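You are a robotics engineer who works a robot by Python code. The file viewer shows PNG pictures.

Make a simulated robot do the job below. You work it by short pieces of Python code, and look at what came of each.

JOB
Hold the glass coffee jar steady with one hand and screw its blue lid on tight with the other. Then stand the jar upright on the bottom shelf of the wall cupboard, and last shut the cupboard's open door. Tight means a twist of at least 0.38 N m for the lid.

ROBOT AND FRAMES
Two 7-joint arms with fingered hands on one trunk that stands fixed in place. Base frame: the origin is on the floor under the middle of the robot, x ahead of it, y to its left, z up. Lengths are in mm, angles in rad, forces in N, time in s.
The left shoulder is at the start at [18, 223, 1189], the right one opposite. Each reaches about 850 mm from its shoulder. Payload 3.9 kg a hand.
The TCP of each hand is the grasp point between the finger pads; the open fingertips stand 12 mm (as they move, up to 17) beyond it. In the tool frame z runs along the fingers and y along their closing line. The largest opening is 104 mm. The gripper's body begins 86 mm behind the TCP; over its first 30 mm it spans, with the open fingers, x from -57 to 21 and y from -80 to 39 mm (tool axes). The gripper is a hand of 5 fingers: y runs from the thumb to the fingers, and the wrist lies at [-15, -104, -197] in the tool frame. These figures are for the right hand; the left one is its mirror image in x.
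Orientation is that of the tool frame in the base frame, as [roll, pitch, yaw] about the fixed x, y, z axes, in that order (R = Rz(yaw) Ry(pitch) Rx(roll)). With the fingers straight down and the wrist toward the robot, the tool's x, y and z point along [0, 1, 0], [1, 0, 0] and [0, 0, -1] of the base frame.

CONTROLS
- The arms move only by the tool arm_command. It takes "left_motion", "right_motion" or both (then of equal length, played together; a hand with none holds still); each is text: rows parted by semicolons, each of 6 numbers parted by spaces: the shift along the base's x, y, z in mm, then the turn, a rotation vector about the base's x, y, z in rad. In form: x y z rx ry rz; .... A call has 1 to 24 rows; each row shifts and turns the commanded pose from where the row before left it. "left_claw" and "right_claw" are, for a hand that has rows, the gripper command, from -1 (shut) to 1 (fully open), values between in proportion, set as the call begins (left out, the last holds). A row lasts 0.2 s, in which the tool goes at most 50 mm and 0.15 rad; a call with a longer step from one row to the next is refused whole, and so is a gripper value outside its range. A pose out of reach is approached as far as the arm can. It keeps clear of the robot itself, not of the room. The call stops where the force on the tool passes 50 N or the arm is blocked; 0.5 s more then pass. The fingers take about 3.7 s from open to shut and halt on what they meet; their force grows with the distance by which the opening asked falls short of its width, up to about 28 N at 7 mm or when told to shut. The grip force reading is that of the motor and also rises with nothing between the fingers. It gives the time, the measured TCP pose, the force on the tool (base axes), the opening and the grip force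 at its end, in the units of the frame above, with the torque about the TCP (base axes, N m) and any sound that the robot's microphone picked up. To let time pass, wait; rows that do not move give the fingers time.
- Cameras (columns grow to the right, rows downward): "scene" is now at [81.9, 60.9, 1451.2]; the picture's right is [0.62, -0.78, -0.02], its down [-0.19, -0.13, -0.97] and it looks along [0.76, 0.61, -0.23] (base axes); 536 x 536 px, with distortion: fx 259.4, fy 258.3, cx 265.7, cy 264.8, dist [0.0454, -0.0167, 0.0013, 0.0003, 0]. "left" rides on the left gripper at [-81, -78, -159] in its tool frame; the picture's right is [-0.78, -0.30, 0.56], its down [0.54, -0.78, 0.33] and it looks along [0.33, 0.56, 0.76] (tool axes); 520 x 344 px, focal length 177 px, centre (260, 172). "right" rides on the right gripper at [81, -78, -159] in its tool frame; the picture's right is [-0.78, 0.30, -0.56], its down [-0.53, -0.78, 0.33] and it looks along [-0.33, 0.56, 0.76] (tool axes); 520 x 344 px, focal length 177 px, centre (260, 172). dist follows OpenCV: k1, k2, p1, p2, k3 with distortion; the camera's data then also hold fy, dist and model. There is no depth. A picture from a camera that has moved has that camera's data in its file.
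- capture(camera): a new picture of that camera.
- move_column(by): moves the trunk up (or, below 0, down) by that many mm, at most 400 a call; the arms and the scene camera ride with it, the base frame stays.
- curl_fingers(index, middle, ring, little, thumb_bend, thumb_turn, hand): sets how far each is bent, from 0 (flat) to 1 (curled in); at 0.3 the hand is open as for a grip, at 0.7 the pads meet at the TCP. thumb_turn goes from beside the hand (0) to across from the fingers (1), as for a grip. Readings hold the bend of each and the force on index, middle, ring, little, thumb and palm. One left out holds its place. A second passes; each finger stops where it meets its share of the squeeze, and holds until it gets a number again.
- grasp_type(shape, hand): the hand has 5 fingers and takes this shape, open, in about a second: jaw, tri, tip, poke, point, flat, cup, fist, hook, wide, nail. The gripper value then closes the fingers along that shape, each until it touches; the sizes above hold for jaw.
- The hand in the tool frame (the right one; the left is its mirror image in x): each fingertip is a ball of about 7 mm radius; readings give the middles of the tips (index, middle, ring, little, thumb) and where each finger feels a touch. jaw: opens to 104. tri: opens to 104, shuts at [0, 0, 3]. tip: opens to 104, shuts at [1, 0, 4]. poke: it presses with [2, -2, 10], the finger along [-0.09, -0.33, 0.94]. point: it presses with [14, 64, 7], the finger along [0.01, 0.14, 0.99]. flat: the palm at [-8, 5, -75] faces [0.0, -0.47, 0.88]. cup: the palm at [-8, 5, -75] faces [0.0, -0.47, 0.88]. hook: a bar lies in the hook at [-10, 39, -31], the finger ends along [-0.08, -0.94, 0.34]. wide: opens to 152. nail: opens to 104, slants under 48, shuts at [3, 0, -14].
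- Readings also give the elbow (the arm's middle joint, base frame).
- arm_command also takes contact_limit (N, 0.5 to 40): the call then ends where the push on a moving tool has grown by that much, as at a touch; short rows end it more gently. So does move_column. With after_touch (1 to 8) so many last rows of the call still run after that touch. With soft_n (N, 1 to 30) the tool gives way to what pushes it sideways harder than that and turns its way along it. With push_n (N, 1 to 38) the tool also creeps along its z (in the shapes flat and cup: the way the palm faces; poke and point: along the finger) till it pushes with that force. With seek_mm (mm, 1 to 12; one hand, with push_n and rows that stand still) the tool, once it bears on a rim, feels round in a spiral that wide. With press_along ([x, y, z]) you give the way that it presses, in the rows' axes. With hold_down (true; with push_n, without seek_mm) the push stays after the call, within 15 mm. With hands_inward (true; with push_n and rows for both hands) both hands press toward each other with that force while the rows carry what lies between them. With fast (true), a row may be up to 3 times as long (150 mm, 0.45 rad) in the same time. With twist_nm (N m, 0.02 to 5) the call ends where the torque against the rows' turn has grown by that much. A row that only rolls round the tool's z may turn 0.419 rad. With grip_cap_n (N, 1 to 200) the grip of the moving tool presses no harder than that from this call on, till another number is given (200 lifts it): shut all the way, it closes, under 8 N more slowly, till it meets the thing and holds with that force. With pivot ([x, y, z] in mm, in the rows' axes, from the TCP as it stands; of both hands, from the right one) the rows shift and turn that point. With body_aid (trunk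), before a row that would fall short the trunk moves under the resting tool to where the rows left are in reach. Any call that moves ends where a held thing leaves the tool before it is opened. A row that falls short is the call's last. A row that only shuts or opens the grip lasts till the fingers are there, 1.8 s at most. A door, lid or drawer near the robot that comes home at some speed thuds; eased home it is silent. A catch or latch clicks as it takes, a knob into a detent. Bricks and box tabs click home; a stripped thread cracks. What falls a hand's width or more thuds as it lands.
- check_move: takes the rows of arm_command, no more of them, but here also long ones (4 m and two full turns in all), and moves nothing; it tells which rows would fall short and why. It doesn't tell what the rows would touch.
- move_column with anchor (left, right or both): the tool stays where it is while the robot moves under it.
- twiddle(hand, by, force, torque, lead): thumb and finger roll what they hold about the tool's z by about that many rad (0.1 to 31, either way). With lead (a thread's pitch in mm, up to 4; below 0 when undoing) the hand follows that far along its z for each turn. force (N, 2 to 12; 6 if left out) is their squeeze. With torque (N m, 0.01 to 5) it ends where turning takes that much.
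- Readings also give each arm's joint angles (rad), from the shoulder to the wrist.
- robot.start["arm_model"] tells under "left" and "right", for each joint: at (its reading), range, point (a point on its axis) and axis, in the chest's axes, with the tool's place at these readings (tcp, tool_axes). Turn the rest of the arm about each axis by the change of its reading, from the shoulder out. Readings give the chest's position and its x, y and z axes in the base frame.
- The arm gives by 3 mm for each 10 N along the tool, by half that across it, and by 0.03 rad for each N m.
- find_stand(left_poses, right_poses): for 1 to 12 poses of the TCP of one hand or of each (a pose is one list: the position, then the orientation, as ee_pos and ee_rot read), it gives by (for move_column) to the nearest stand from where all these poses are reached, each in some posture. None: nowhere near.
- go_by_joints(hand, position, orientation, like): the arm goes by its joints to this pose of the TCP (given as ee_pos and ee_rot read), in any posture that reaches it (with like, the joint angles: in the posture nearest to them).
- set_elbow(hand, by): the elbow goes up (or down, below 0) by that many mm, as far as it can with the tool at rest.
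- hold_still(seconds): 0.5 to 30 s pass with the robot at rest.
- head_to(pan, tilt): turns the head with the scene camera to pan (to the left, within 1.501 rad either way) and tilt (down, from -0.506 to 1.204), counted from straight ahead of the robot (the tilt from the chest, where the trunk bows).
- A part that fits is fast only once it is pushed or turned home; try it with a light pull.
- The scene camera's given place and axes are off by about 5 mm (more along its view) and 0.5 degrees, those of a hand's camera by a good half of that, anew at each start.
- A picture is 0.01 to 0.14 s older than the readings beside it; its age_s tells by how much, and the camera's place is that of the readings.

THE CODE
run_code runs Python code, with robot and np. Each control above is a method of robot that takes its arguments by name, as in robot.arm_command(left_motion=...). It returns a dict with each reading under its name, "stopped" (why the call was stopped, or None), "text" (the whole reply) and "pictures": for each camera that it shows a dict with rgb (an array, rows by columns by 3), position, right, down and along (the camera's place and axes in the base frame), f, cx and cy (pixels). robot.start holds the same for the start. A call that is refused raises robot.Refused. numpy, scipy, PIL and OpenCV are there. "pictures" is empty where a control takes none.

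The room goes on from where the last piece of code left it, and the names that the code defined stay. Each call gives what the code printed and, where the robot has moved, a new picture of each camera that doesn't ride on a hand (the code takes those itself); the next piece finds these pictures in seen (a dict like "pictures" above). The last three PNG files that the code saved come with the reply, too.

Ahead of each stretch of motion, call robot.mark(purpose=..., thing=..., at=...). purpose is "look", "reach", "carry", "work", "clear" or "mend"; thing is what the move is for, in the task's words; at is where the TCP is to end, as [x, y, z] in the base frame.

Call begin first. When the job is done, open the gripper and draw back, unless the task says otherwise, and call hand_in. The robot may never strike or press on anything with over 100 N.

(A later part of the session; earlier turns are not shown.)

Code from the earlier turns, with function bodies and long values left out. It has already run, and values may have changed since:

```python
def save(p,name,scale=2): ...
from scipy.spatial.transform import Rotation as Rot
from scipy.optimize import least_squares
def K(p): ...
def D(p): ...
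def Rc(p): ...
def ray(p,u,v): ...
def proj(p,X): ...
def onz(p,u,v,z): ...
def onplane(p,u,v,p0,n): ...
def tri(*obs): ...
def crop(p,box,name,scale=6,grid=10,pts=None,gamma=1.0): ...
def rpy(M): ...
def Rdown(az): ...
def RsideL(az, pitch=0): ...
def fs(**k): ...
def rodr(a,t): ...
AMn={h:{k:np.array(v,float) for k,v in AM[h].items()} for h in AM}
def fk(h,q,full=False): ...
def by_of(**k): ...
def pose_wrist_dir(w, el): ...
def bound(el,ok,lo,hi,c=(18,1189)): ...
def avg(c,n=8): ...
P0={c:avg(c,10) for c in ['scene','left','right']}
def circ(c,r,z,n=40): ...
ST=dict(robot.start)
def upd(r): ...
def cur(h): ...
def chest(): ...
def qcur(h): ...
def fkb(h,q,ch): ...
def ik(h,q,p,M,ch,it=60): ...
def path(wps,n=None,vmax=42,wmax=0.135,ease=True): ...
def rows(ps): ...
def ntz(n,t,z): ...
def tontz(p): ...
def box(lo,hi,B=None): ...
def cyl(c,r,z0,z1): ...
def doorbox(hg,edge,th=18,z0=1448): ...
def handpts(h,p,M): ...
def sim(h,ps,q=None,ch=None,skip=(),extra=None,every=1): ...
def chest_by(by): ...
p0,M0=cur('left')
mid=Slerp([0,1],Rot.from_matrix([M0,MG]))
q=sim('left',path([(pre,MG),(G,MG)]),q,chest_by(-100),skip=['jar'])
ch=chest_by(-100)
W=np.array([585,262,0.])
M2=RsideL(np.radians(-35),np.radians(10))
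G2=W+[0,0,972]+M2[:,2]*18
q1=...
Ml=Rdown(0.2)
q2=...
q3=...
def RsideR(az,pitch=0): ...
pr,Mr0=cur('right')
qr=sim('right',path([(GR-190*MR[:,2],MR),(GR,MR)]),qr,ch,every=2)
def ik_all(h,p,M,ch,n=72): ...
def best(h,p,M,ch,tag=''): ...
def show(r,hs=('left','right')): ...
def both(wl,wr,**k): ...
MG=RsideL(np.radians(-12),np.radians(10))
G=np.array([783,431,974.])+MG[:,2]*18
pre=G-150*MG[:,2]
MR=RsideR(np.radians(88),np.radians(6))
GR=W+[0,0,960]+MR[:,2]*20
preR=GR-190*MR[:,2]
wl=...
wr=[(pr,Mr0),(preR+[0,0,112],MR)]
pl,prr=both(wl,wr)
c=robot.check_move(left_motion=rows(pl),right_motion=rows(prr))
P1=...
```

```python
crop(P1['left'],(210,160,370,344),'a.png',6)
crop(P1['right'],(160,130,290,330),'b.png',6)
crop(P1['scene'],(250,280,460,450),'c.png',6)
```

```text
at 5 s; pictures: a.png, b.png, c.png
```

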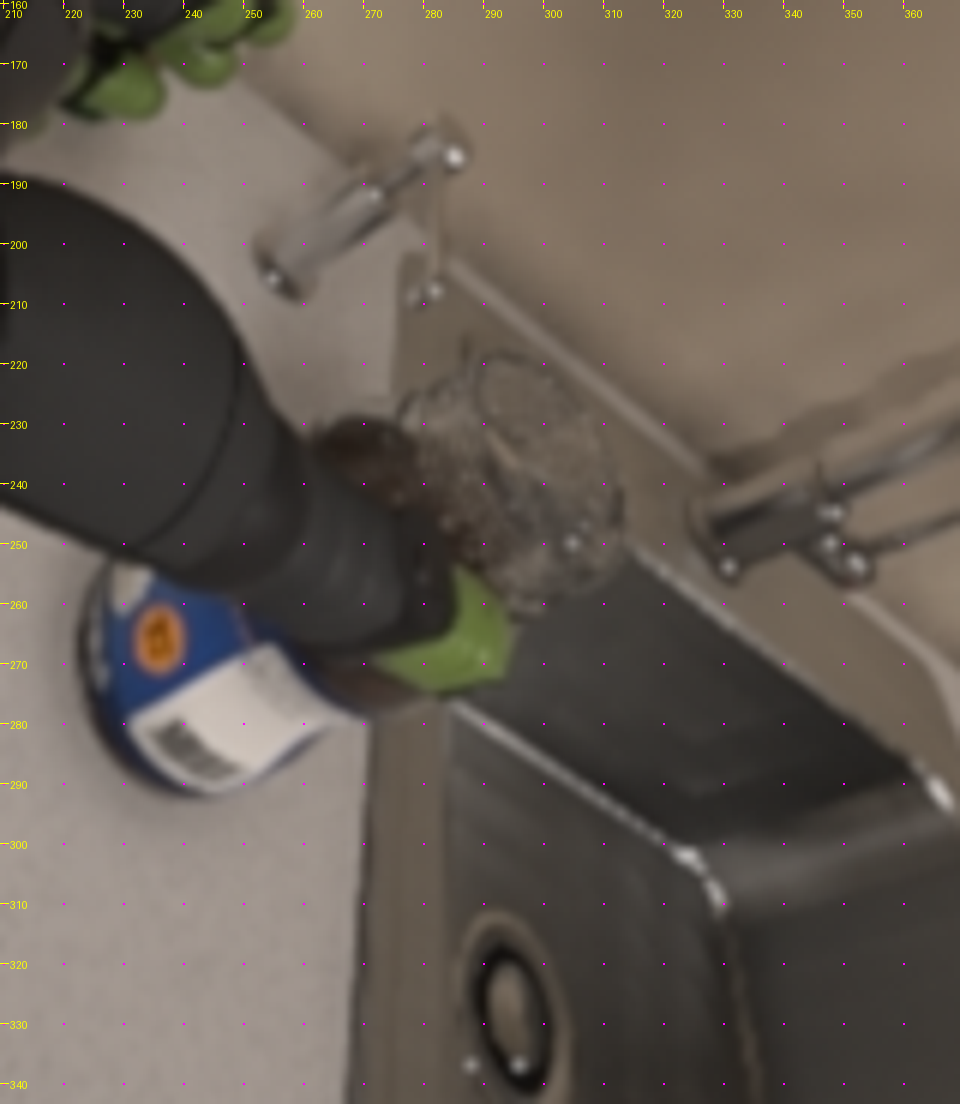

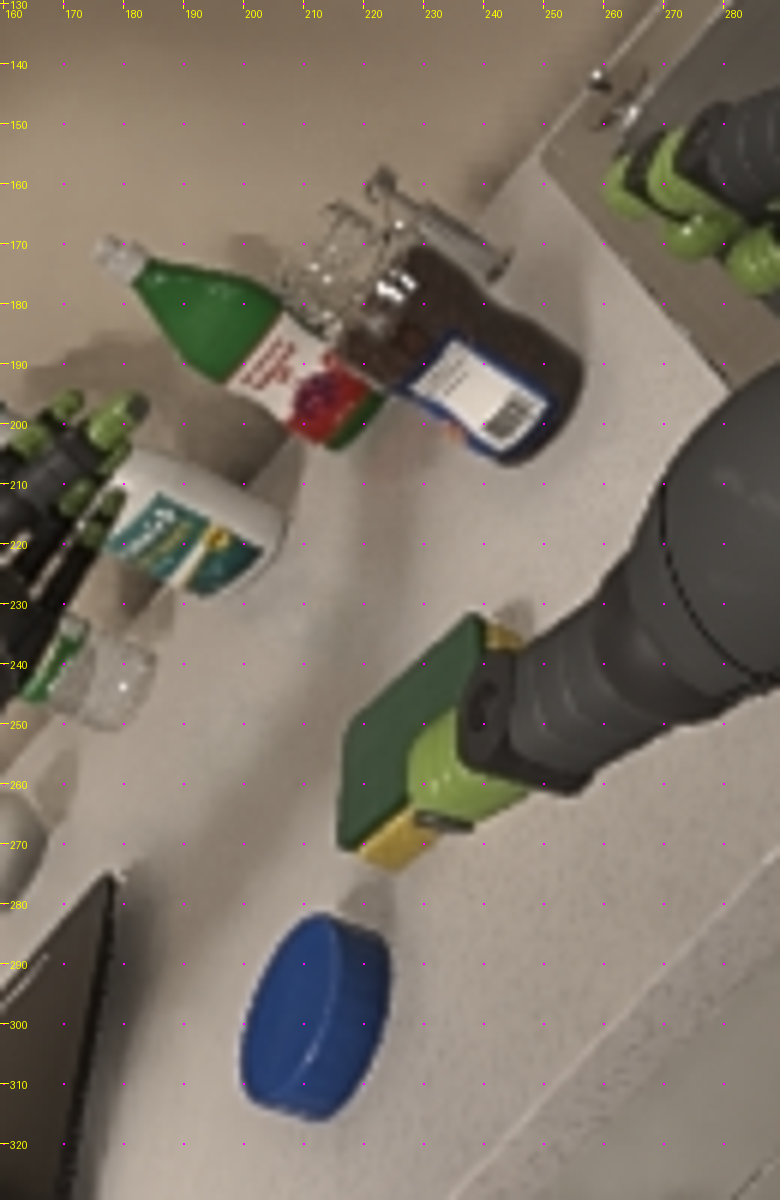

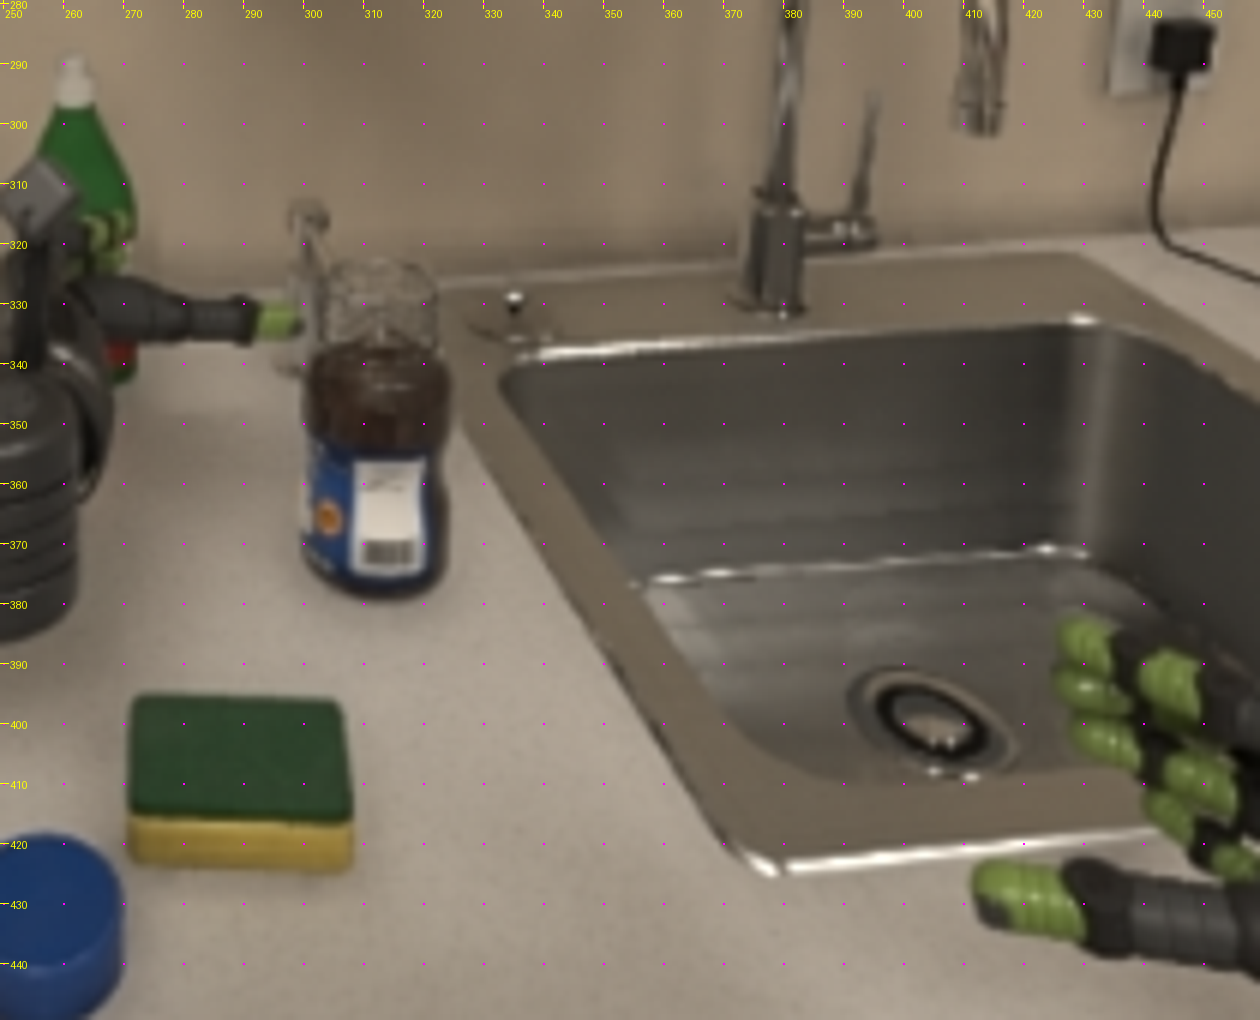

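```python
crop(P1['right'],(0,30,130,280),'a.png',5,gamma=0.7)
crop(P1['scene'],(90,90,290,225),'b.png',6,gamma=0.7)
crop(P1['left'],(120,0,300,160),'c.png',6)
```

```text
at 5 s; pictures: a.png, b.png, c.png
```

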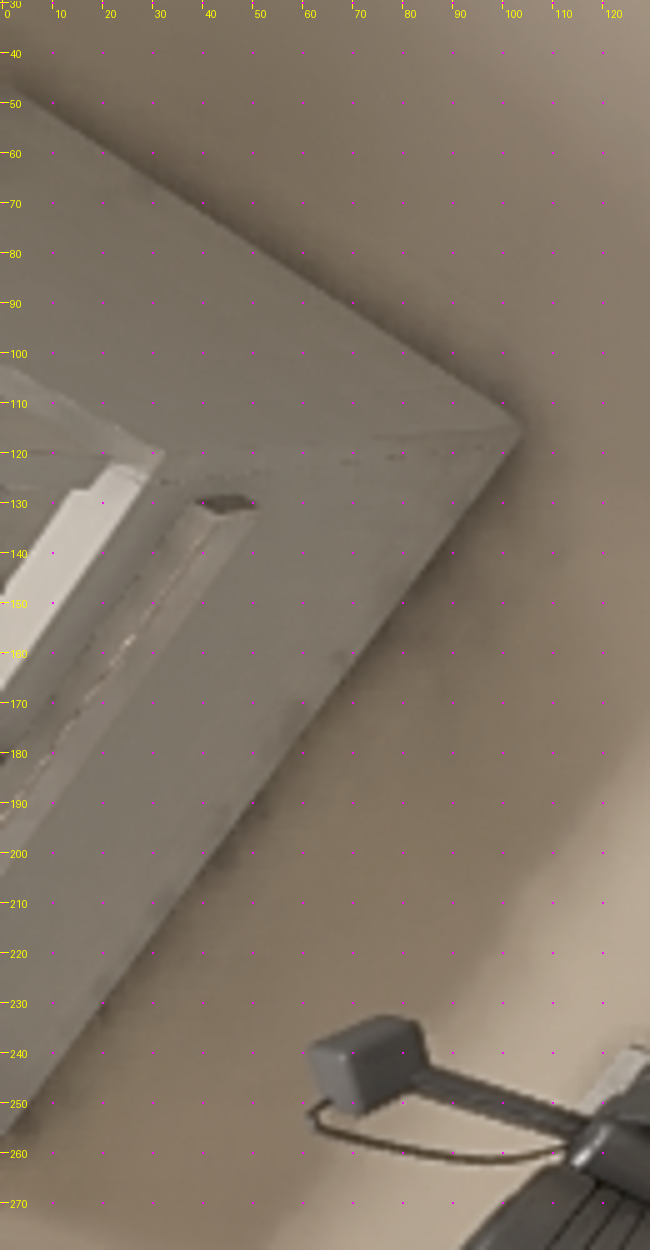

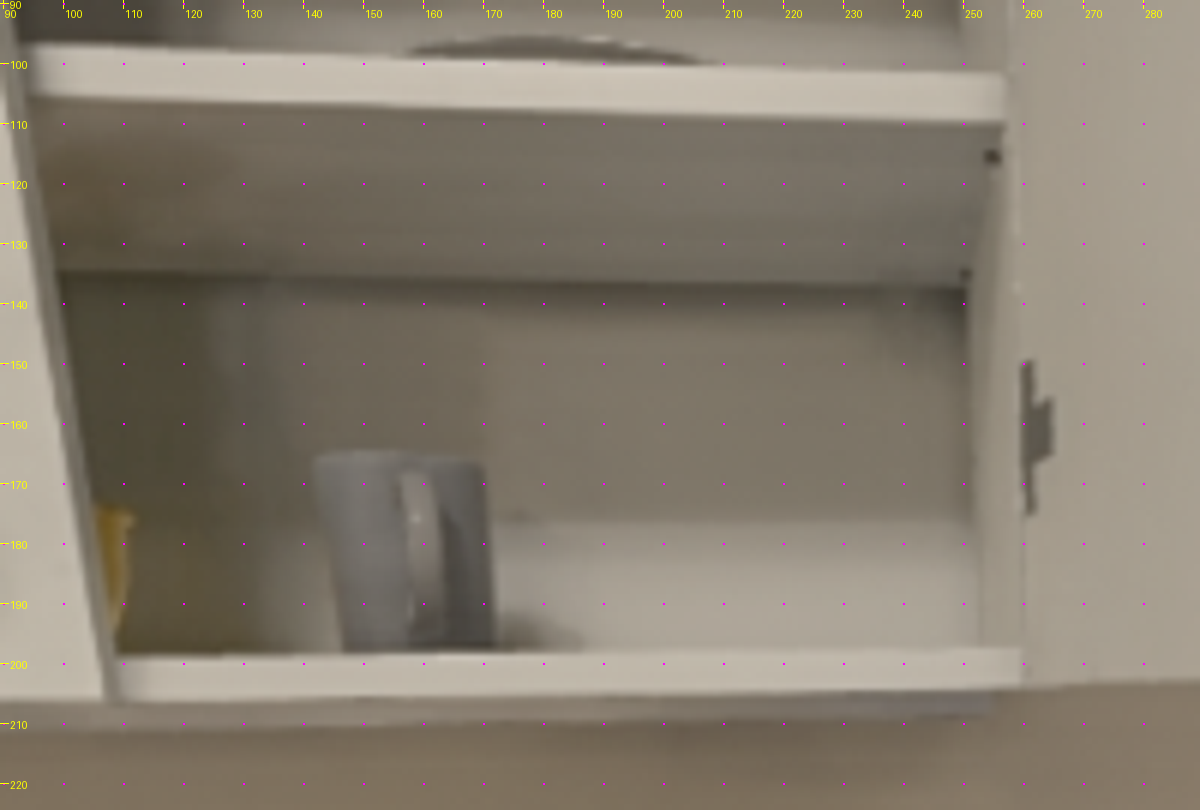

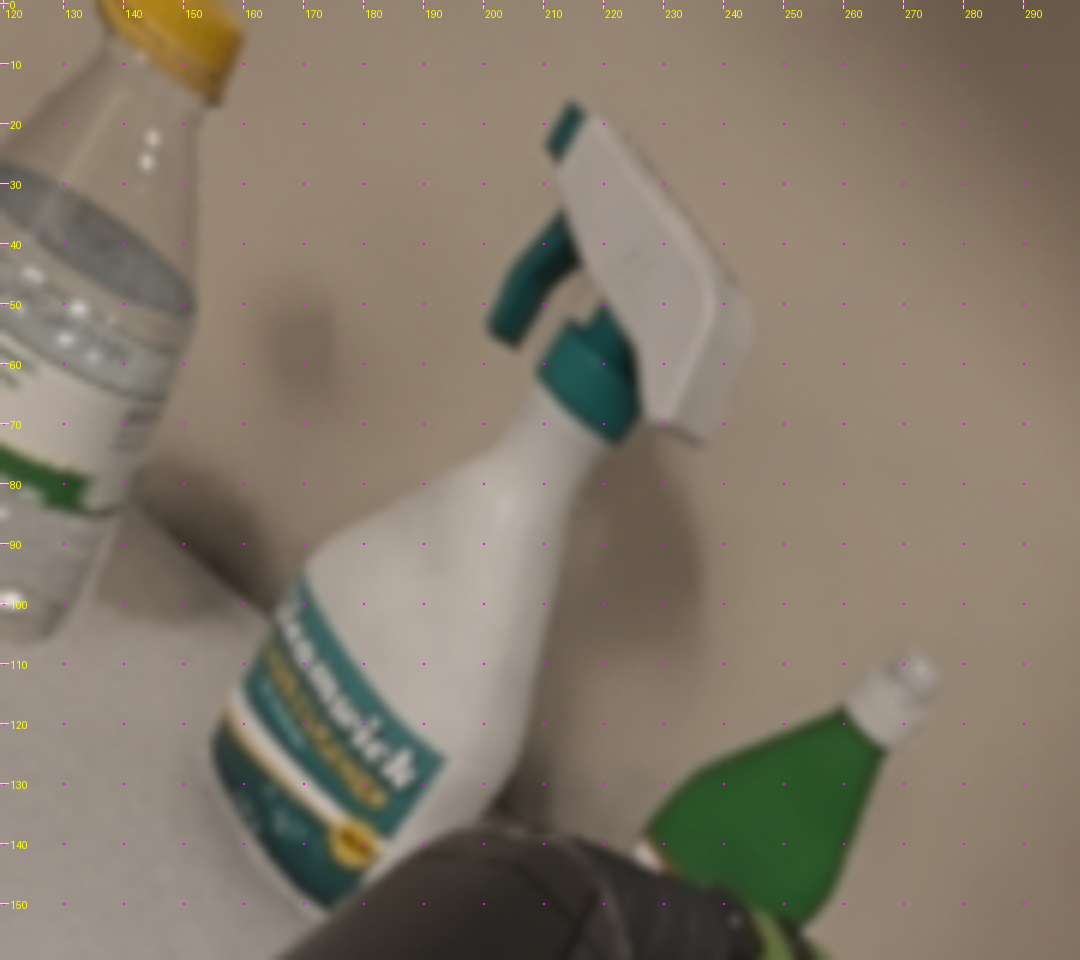

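```python
ST1=dict(ST)
robot.mark(purpose='reach',thing='glass coffee jar',at=G.round().tolist())
r=robot.move_column(by=-100);show(r);print(ST['chest position'],ST['chest axes'],ST['trunk travel left (down, up)'],ST['head pan, tilt'])
ST2=dict(ST)
P2={c:avg(c,8) for c in ['scene','left','right']}
print(P2['scene']['position'])
save(P2['scene'],'a.png');save(P2['left'],'b.png');save(P2['right'],'c.png')
```

```text
t 6.7 stopped the arm was blocked (left forearm on something outside, left, 0.91 m up); the commanded pose is now the measured one
left ee_pos=[656.7, 458.4, 1011.4] ee_rot=[-3.129, 1.391, 2.947] contact_force=[-1.4, -0.3, 0.5] moment=[0.0, 0.03, -0.04] width=103.8 gripper_force=0.1 finger forces=[0.1, 0.0, 0.0, 0.0, 0.0, 0.0] joint angles=[0.681, 0.895, -0.286, 1.749, -0.005, -0.958, 2.382] elbow=[170.1, 475.4, 919.2]
right ee_pos=[579.9, 92.7, 990.0] ee_rot=[-3.054, -1.464, 1.443] contact_force=[0.0, -0.2, -0.6] moment=[0.01, 0.01, 0.0] width=103.9 gripper_force=0.1 finger forces=[0.0, 0.0, 0.1, 0.0, 0.0, 0.0] joint angles=[1.037, 0.403, -0.955, 1.696, -2.435, 0.44, -1.37] elbow=[295.2, -337.7, 910.2]
  > the left forearm leant on something, up to 39 N
  > stops so far: 1
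  > stopped: the arm was blocked (left forearm on something outside, left, 0.91 m up); the commanded pose is now the measured one
[8.3, 1.5, 1090.2] [[0.9923, -0.0003, -0.1238], [0.0001, 1.0, -0.0013], [0.1238, 0.0012, 0.9923]] [-207.0, 184.0] [0.674, 0.211]
[ 135.1   62.  1341.6]
at 7 s; pictures: scene, a.png, b.png, c.png
```

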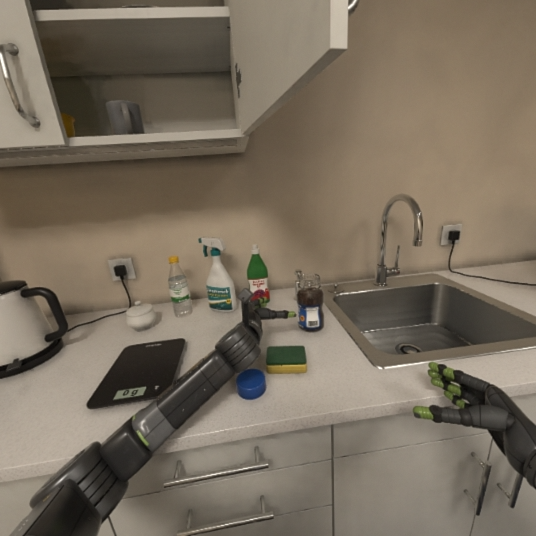

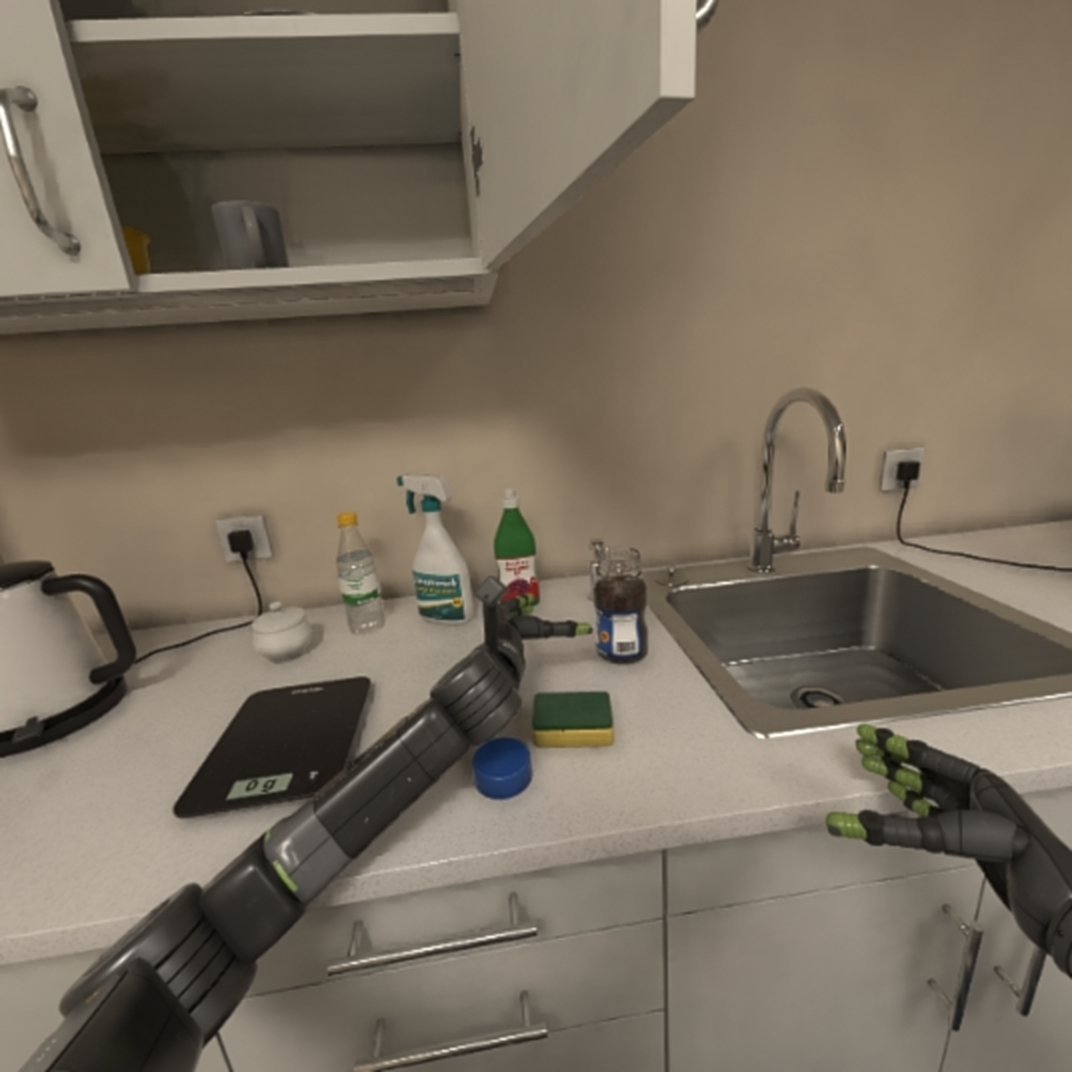

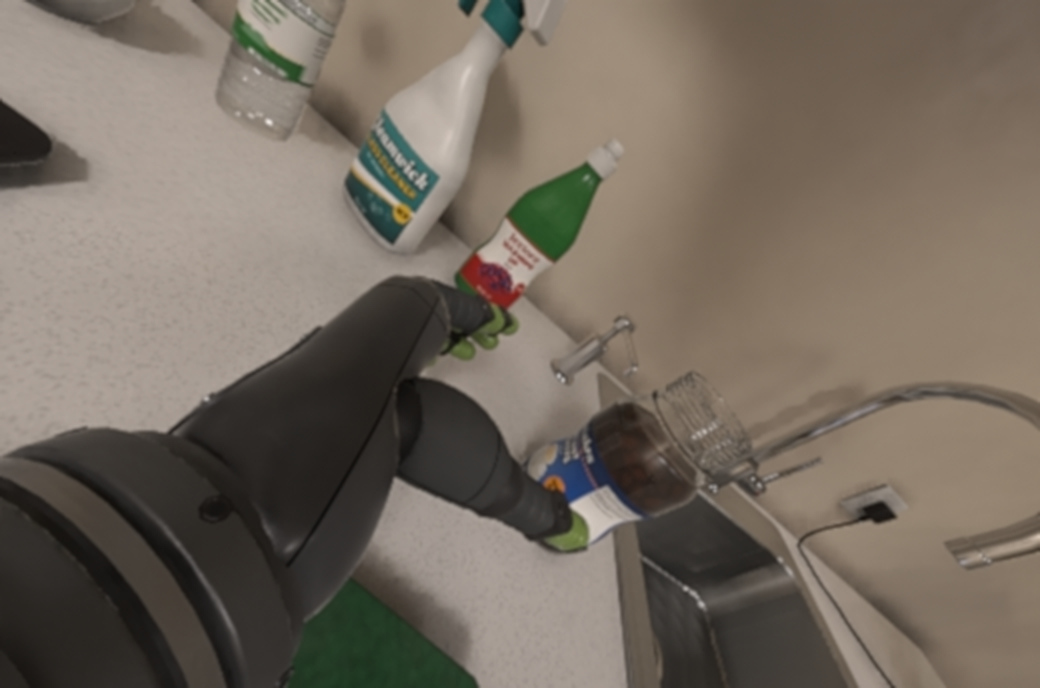

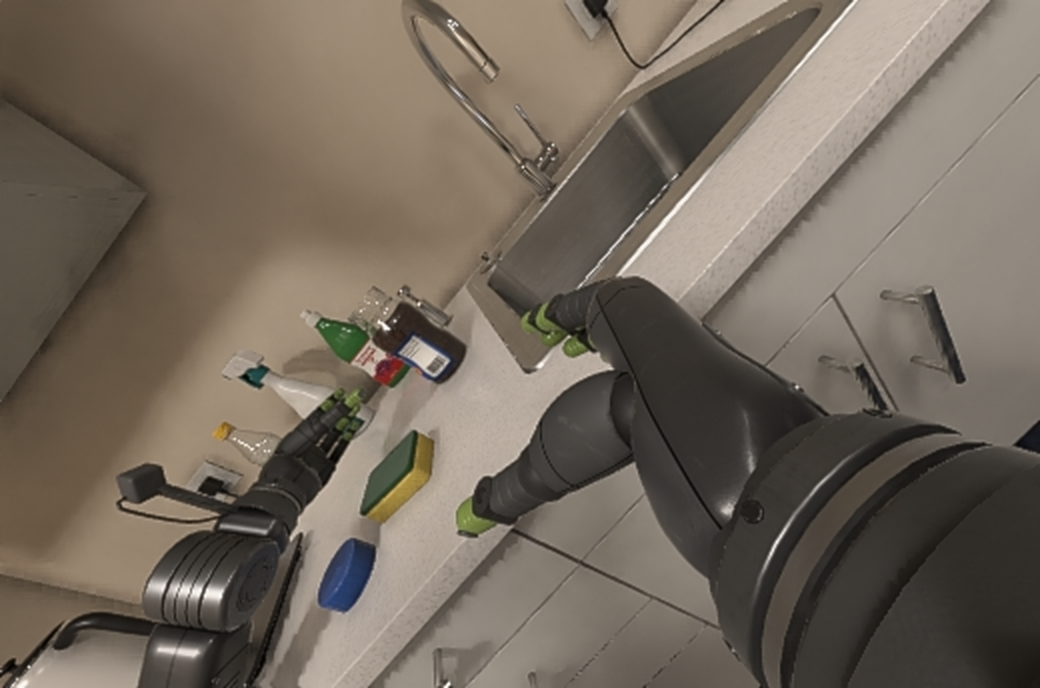

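```python
robot.mark(purpose='mend',thing='left forearm off the counter edge',at=[657,458,1011])
r=robot.set_elbow(hand='left',by=100);show(r)
ch0=(np.array(robot.start['chest position']),np.array(robot.start['chest axes']).T)
sim('right',prr,np.array(robot.start['right_joint angles']),ch0,every=20)
sim('left',pl,np.array(robot.start['left_joint angles']),ch0,every=20)
print(ST1['right_joint angles'],ST1['left_joint angles'])
```

```text
t 8.1 stopped None
left ee_pos=[656.5, 458.1, 1011.3] ee_rot=[-3.119, 1.393, 2.959] contact_force=[-0.2, -0.1, 0.2] moment=[-0.01, -0.02, 0.01] width=103.8 gripper_force=0.0 finger forces=[0.0, 0.0, 0.0, 0.0, 0.0, 0.0] joint angles=[1.082, 1.182, -0.963, 1.749, 0.016, -0.958, 2.847] elbow=[166.2, 518.1, 1016.8]
right ee_pos=[579.2, 92.5, 989.6] ee_rot=[-3.054, -1.464, 1.445] contact_force=[0.4, 0.7, 0.1] moment=[-0.02, 0.02, 0.04] width=103.9 gripper_force=0.0 finger forces=[0.0, 0.1, 0.0, 0.0, 0.1, 0.0] joint angles=[1.035, 0.405, -0.955, 1.698, -2.433, 0.44, -1.37] elbow=[294.5, -338.2, 909.6]
  > stops so far: 1
0 [ 358. -136. 1386.] [ 2.56  0.61 -1.47  1.62 -1.29  1.84 -2.09] err 0 0.00 elb [ 178. -394. 1419.] r 465 hand door 250 arm door 332
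16 [ 579.   93. 1090.] [ 1.2   0.46 -1.29  1.57 -2.65  0.23 -0.92] err 0 0.00 elb [ 299. -351. 1075.] r 474 hand counter 157 arm counter 303
0 [ 369.  224. 1387.] [ 2.53  0.79 -1.44  1.61  1.79 -1.89  0.87] err 0 0.00 elb [ 163.  444. 1385.] r 466 hand door 3 arm door 118
16 [ 656.  458. 1109.] [ 1.23  1.15 -1.27  1.64  0.   -0.91  2.96] err 0 0.00 elb [ 163.  515. 1139.] r 460 hand jar 101 arm lid 171
[1.168, 0.457, -1.243, 1.58, -2.592, 0.257, -1.002] [1.295, 1.157, -1.356, 1.644, 0.007, -0.922, 3.002]
at 8 s; pictures: scene
```

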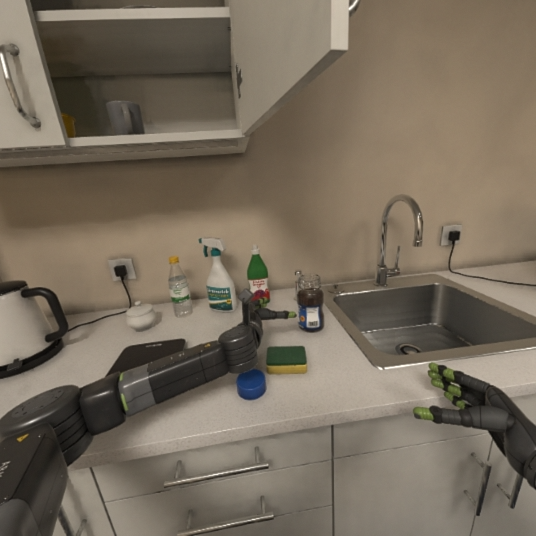

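```python
crop(P2['left'],(250,140,400,290),'a.png',7)
crop(P2['right'],(140,115,290,315),'b.png',6)
crop(P2['scene'],(220,225,480,425),'c.png',5)
```

```text
at 8 s; pictures: a.png, b.png, c.png
```

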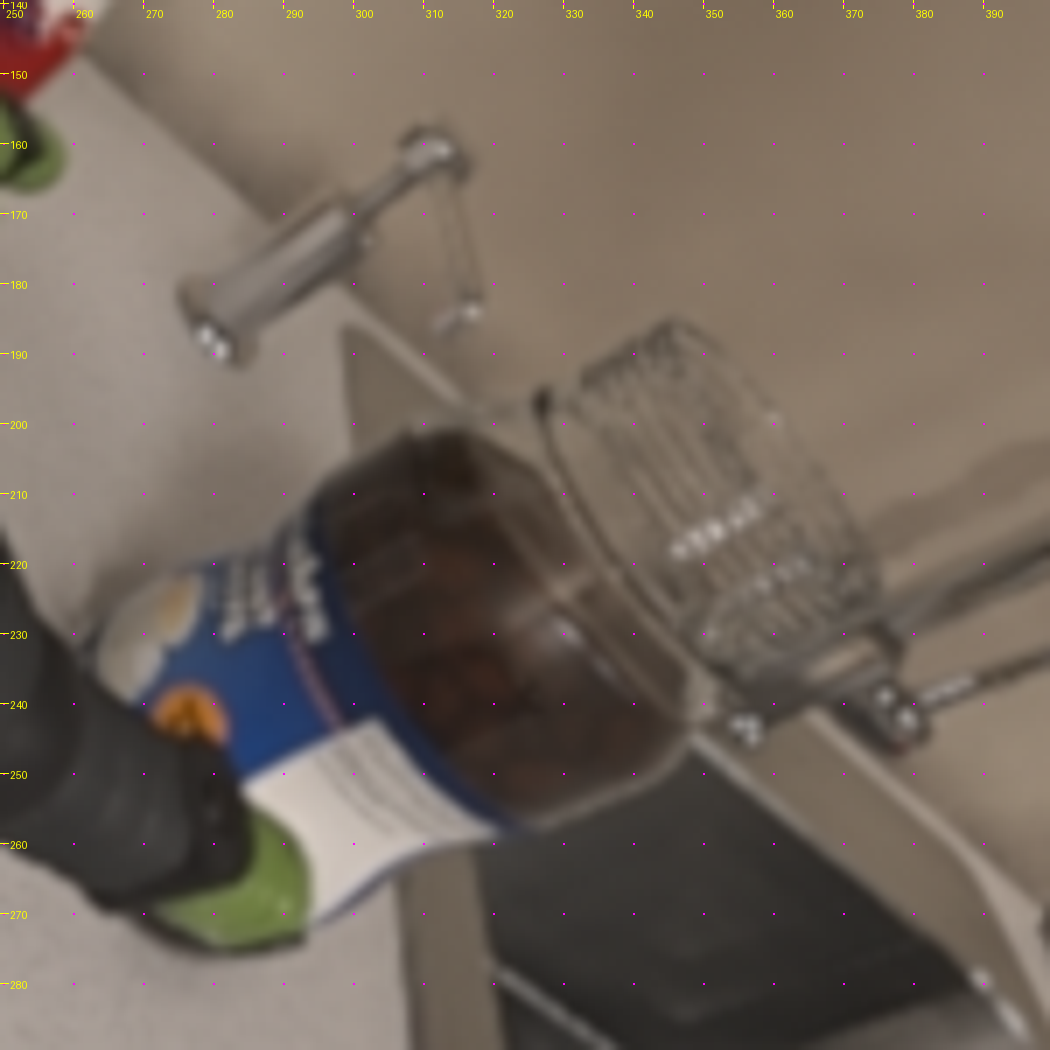

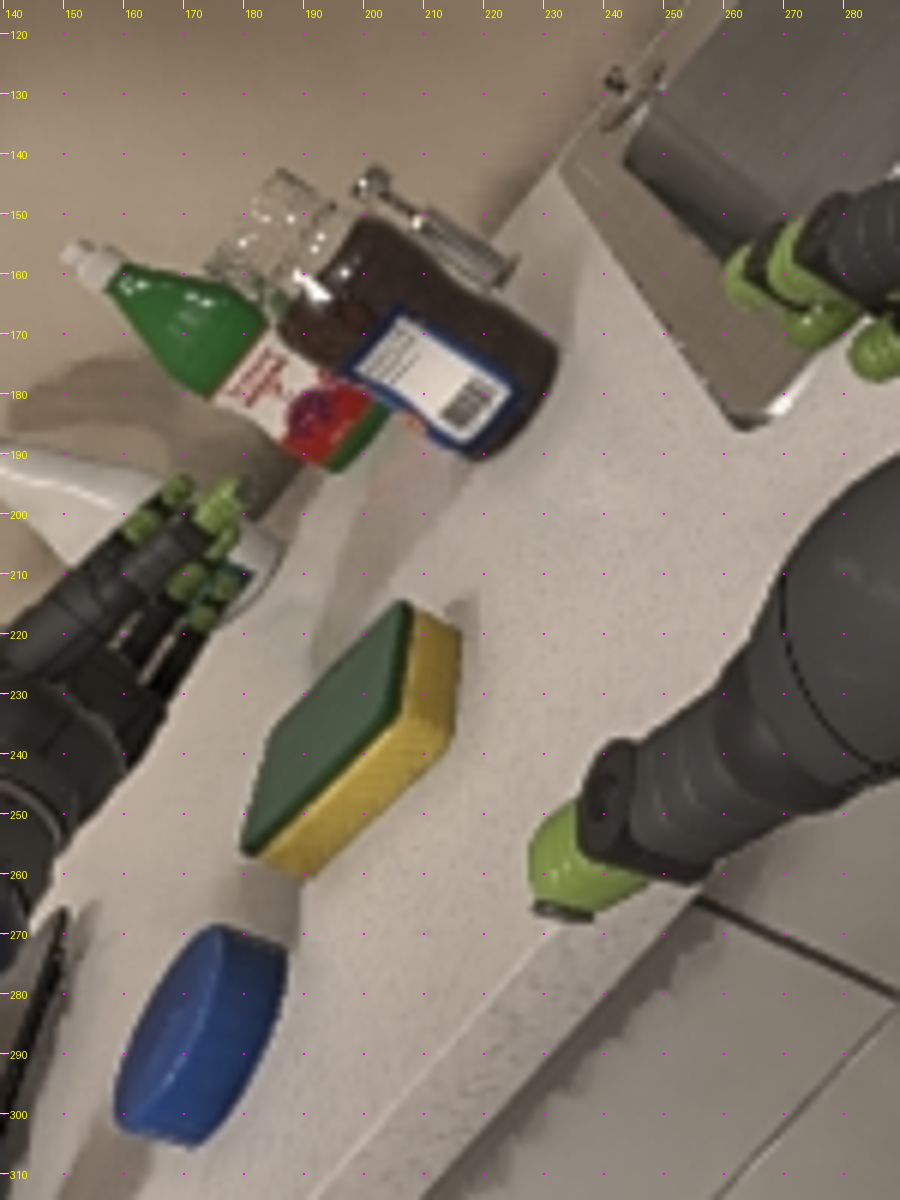

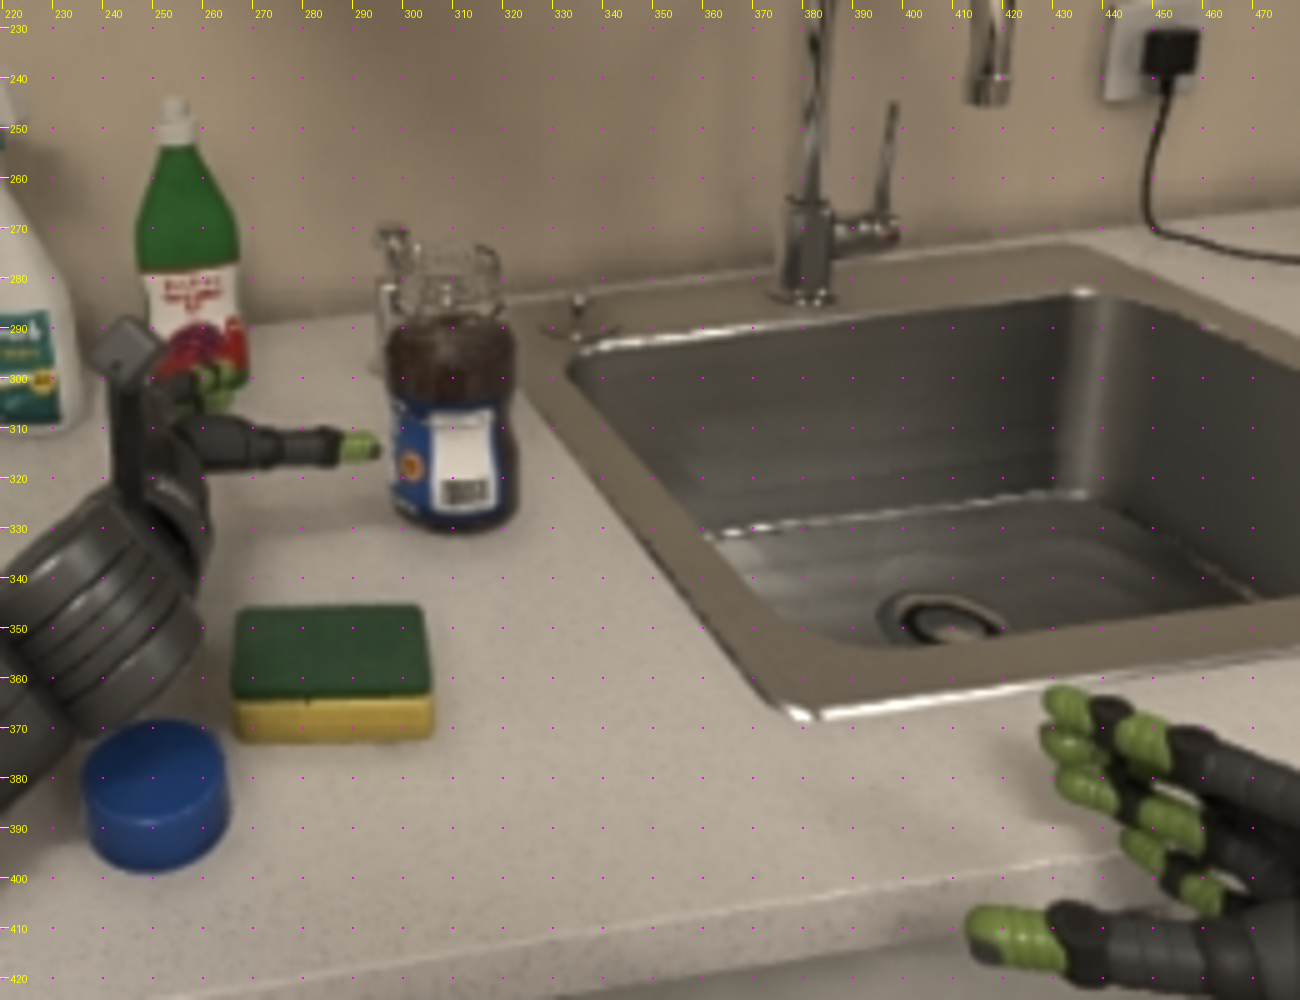

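```python
crop(P2['scene'],(30,0,370,175),'a.png',4,gamma=0.7)
crop(P2['left'],(160,0,330,170),'b.png',6)
crop(P0['scene'],(170,270,290,360),'c.png',8)
```

```text
at 8 s; pictures: a.png, b.png, c.png
```

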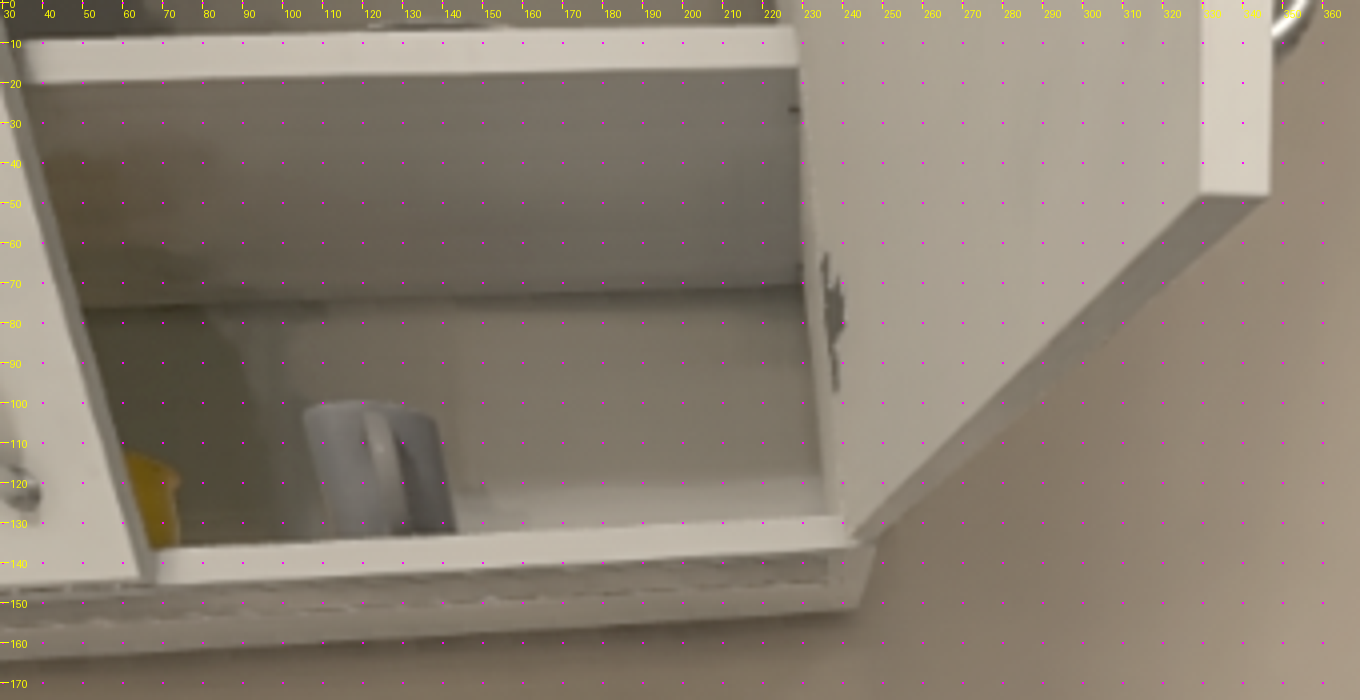

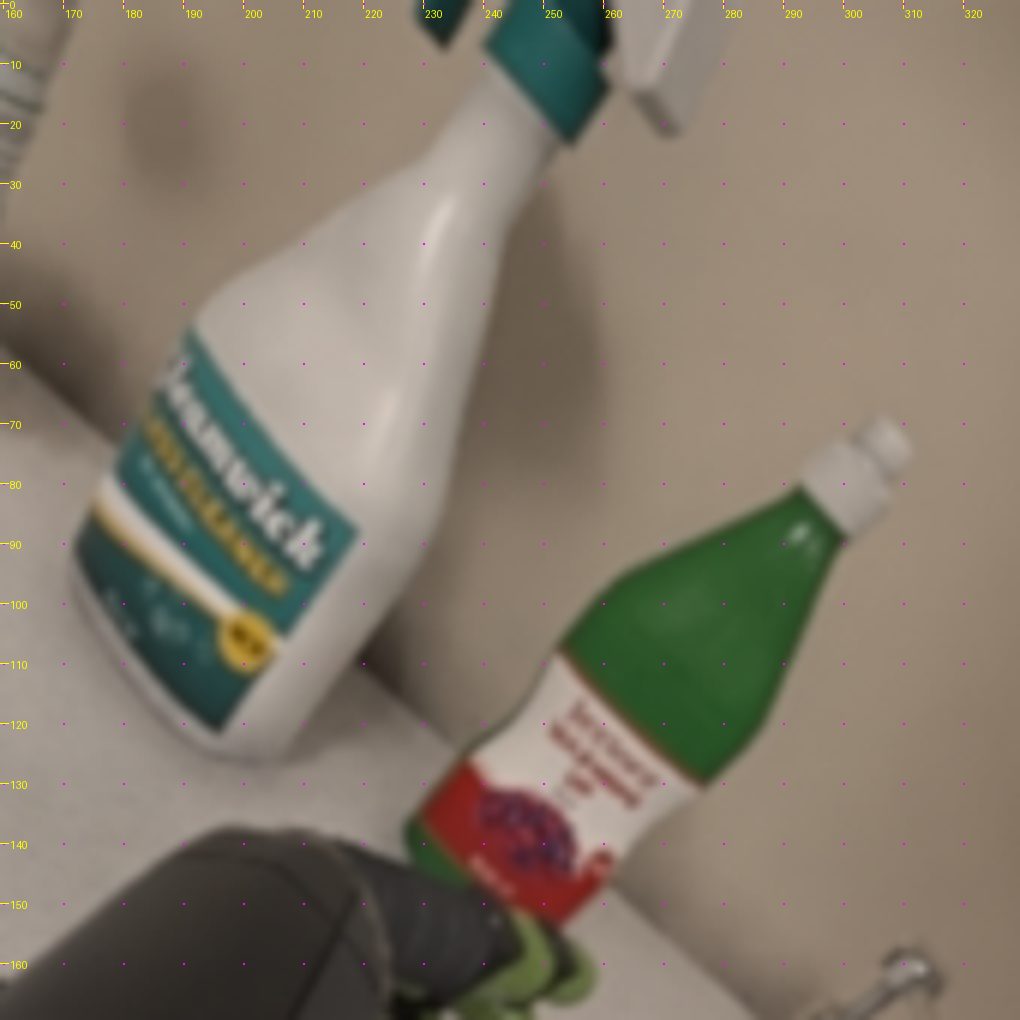

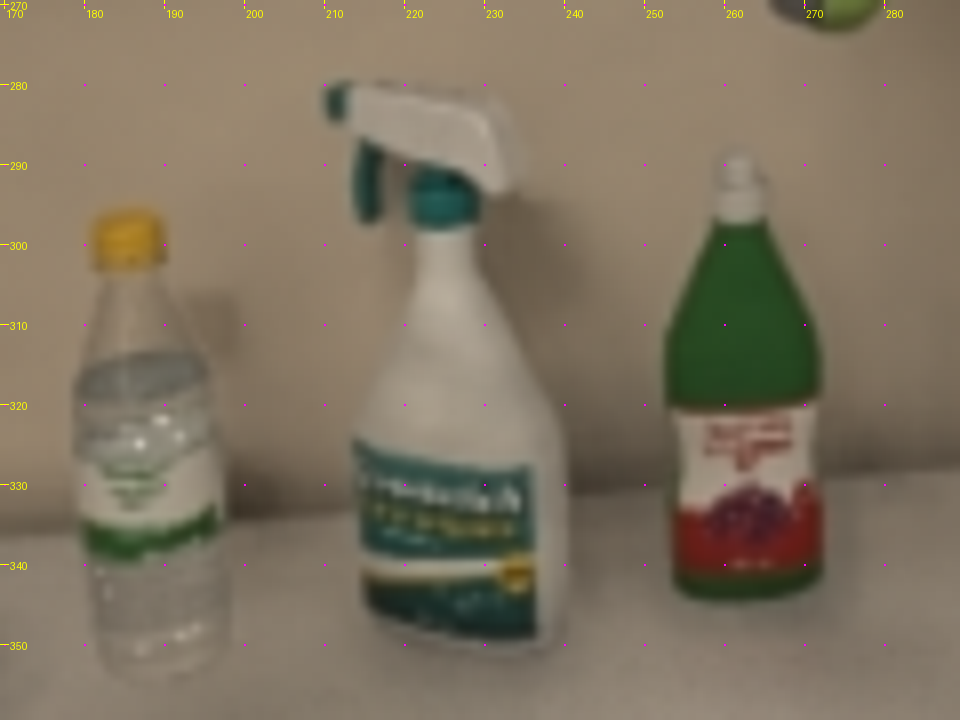

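```python
PIC={}
for i,PP in enumerate([P0,P1,P2]):
    for c in PP: PIC[c[0].upper()+str(i)]=PP[c]
OBS={
'orange':dict(S0=(304,365.5),L0=(255.7,173.3),R0=(75,38.1),S1=(304,365.7),L1=(236,266),S2=(301.5,317.7),L2=(276.4,242.8)),
'barcode':dict(S0=(314.1,371.3),L0=(262.3,168.7),R0=(88.3,48),S1=(314.1,371.5),L1=(241.5,284.5),R1=(244,198.6),S2=(312.3,323),R2=(217.3,181.6)),
'lab_tl':dict(S0=(308.5,355.7),R0=(77.3,30.2),L1=(254,266.3),R1=(227.7,194.2),S2=(305.8,307),L2=(303,242),R2=(198,175.8)),
'new':dict(S0=(233.9,341),L1=(178.3,140),R1=(195.6,218.8),S2=(228,300.5),L2=(200.3,106.2)),
'spr_tr':dict(S0=(236.2,327.7),L1=(194,125.7),R1=(185.8,211.6),S2=(229.3,286.5),L2=(219.3,87.7)),
'gneck':dict(S0=(262,296.8),L1=(263.6,120.7),R1=(183,174.5),S2=(254.8,253.3),L2=(296.7,84.6),R2=(158.2,160.7)),
'nozzle':dict(S0=(211.5,282.2),L1=(213.5,21.2)),
'plug':dict(S0=(335,329.5),L0=(235.7,133.2),R0=(134.2,7.5),S1=(335.2,329.7),R1=(259.3,142.7),S2=(335.3,285),R2=(242,127.7)),
'drain':dict(S1=(404.7,400),L0=(292,121.5),R0=(184,86.5),L1=(294.7,329.3)),
'sp_br':dict(S0=(306,395.8),L0=(276.5,185.5),R0=(71,70.7),R1=(238.5,231.5),S2=(304,345.5),R2=(206.7,214.5)),
'sp_frb':dict(S0=(307.8,424),L0=(291,193),R0=(72,94.2),S2=(306,372.7),R2=(215,238)),
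'sp_flb':dict(S0=(271,423),S2=(266.5,373),R1=(225,274.8),R2=(190.5,261)),
'sinkBL':dict(L1=(276,201.5),R1=(249,155.5),L2=(298.3,185.5),R2=(232,142.5)),
'door_in':dict(S0=(347,201.3),L0=(239.5,123.5),S2=(329.4,47.4)),
'door_out':dict(S0=(359.5,200.5),L0=(244,106.5),S2=(346.7,48.4)),
'shelfTR':dict(S1=(259.7,197.3),L0=(91,148.5),S2=(240,128)),
'cupBackR':dict(R1=(104,115.3),S2=(243.7,151),R2=(73,97.5)),
'ldoor_bot':dict(S1=(106.5,206),S2=(64.3,144.3)),
'pin':dict(S1=(254.7,115.5),S2=(228,26.7)),
'mugTL':dict(S1=(141.7,166),S2=(105.3,102.3)),
'mugTR':dict(S1=(170.2,167),S2=(138.5,104.5)),
'socketBL':dict(S1=(434.4,295.3),S2=(440.3,244.6)),
}
def tipb(st,h,i):
    return np.array(st[h+'_ee_pos'])+Rot.from_euler('xyz',st[h+'_ee_rot']).as_matrix()@np.array(st[h+'_fingertips'][i])
KN=[('S1',tipb(ST1,'right',4),(416.5,428)),('S1',tipb(ST1,'right',0),(429.7,386)),('S1',tipb(ST1,'left',4),(297,333)),
    ('S2',tipb(ST2,'right',4),(418,411)),('S2',tipb(ST2,'right',0),(432.3,365.5)),('S2',tipb(ST2,'left',4),(292.7,313.5)),('S0',tipb(robot.start,'left',4),(272.5,266.5))]
CAL={k:np.zeros(6) for k in 'SLR'}
def corr(p,c,cal=None):
    x=(CAL if cal is None else cal)[c[0].upper()];M=Rot.from_rotvec(x[:3]).as_matrix()@Rc(p)
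    q=dict(p);q['right'],q['down'],q['along']=M;q['position']=np.array(p['position'])+Rc(p).T@x[3:];q['cx']=p['cx']-.5;q['cy']=p['cy']-.5;return q
def BA():
    names=list(OBS);X0=np.array([tri(*[(PIC[k],*uv) for k,uv in OBS[n].items()])[0] for n in names])
    sig=dict(S=np.r_[[.006]*3,3,3,6],L=np.r_[[.0035]*3,2,2,3.5],R=np.r_[[.0035]*3,2,2,3.5])
    def res(x,v=False):
        cal={k:x[6*i:6*i+6]*sig[k] for i,k in enumerate('SLR')};X=x[18:].reshape(-1,3);C={k:corr(p,k,cal) for k,p in PIC.items()}
        out=[x[:18]]
        for n,Xi in zip(names,X):
            e=[proj(C[k],Xi)[0]-uv for k,uv in OBS[n].items()];out+=[a/0.5 for a in e]
            if v: print(n,Xi.round(1),tontz(Xi),np.linalg.norm(e,axis=1).round(1))
        for k,Xi,uv in KN:
            e=proj(C[k],Xi)[0]-uv;out.append(e/1.0)
            if v: print(k,e.round(1))
        if v: return cal,dict(zip(names,X))
        return np.concatenate(out)
    r=least_squares(res,np.r_[np.zeros(18),X0.ravel()],loss='soft_l1',f_scale=2,x_scale='jac',max_nfev=40)
    return res(r.x,True)
CAL,LM=BA();print({k:v.round(4) for k,v in CAL.items()})
```

```text
orange [727.1 421.2 955. ] [810.4 222.  955. ] [0.3 0.1 0.2 0.3 0.4 0.3 0.2]
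barcode [736.  391.5 942.3] [795.5 249.3 942.3] [0.1 0.6 0.3 0.1 0.1 0.5 0.2 0.1]
lab_tl [726.9 406.9 993.7] [800.1 232.  993.7] [0.1 0.2 0.5 0.1 0.3 0.2 0.5]
new [699.2 701.3 955.1] [990.3   5.5 955.1] [0.3 0.2 0.3 0.3 0.1]
spr_tr [ 705.3  694.  1008.3] [ 989.4   15.  1008.3] [0.1 0.2 0.2 0.1 0.2]
gneck [ 816.2  659.5 1102.5] [1042.7  118.2 1102.5] [0.1 0.1 0.6 0.5 0.2 0.3]
nozzle [ 689.1  797.1 1168.2] [1051.4  -68.9 1168.2] [0.1 0.1]
plug [1051.9  461.8  930.3] [1067.4  424.8  930.3] [0.2 0.3 0.3 0.3 0.5 0.3 0.2]
drain [1046.2  187.4  740. ] [868.  613.4 740. ] [0.1 0.5 0.1 0.1]
sp_br [629.5 359.  941. ] [697.6 196.2 941. ] [0.5 0.3 0.6 0.3 0.5 1. ]
sp_frb [581.8 326.3 909.4] [640.9 185.2 909.4] [0.3 0.2 0.5 0.4 0.4]
sp_flb [528.8 401.6 909.8] [657.2  94.7 909.8] [0.3 0.1 0.4 0.1]
sinkBL [1027.9  548.5  911.7] [1112.2  346.9  911.7] [0.5 0.8 0.2 0.3]
door_in [ 414.6  187.5 1451.9] [ 424.6  163.6 1451.9] [0.3 0.5 0.6]
door_out [ 428.9  177.6 1451.9] [ 427.5  180.7 1451.9] [0.4 0.1 0.2]
shelfTR [ 657.8  530.4 1468. ] [ 839.5   96.  1468. ] [0.5 0.5 0.2]
cupBackR [ 887.6  737.2 1449.4] [1148.1  114.5 1449.4] [0.3 1.1 1.6]
ldoor_bot [ 373.   787.6 1450.1] [ 822.7 -287.3 1450.1] [0. 0.]
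pin [ 685.3  562.2 1679.8] [ 881.5   93.3 1679.8] [0.2 0.1]
mugTL [ 504.   841.1 1561.9] [ 952.8 -231.6 1561.9] [0.3 0.3]
mugTR [ 577.2  814.2 1563.3] [ 985.  -160.7 1563.3] [0.1 0.1]
socketBL [1430.7  170.9 1033.3] [1126.1  898.8 1033.3] [0.1 0.1]
S1 [-0.7  0.5]
S1 [-0.2  1. ]
S1 [-0.3  0.2]
S2 [-1.  -0.2]
S2 [-0.3  0.2]
S2 [-0.5  0.2]
S0 [ 0.5 -0.2]
{'S': array([-0.0047, -0.0006, -0.0002,  7.384 , -1.6993,  7.7048]), 'L': array([-0.0016, -0.0018, -0.0026, -2.5583,  0.7465,  5.6097]), 'R': array([ 0.0032,  0.0007,  0.0047,  1.3765,  1.3399, -4.2856])}
at 8 s; pictures: none, as the robot has not moved
```

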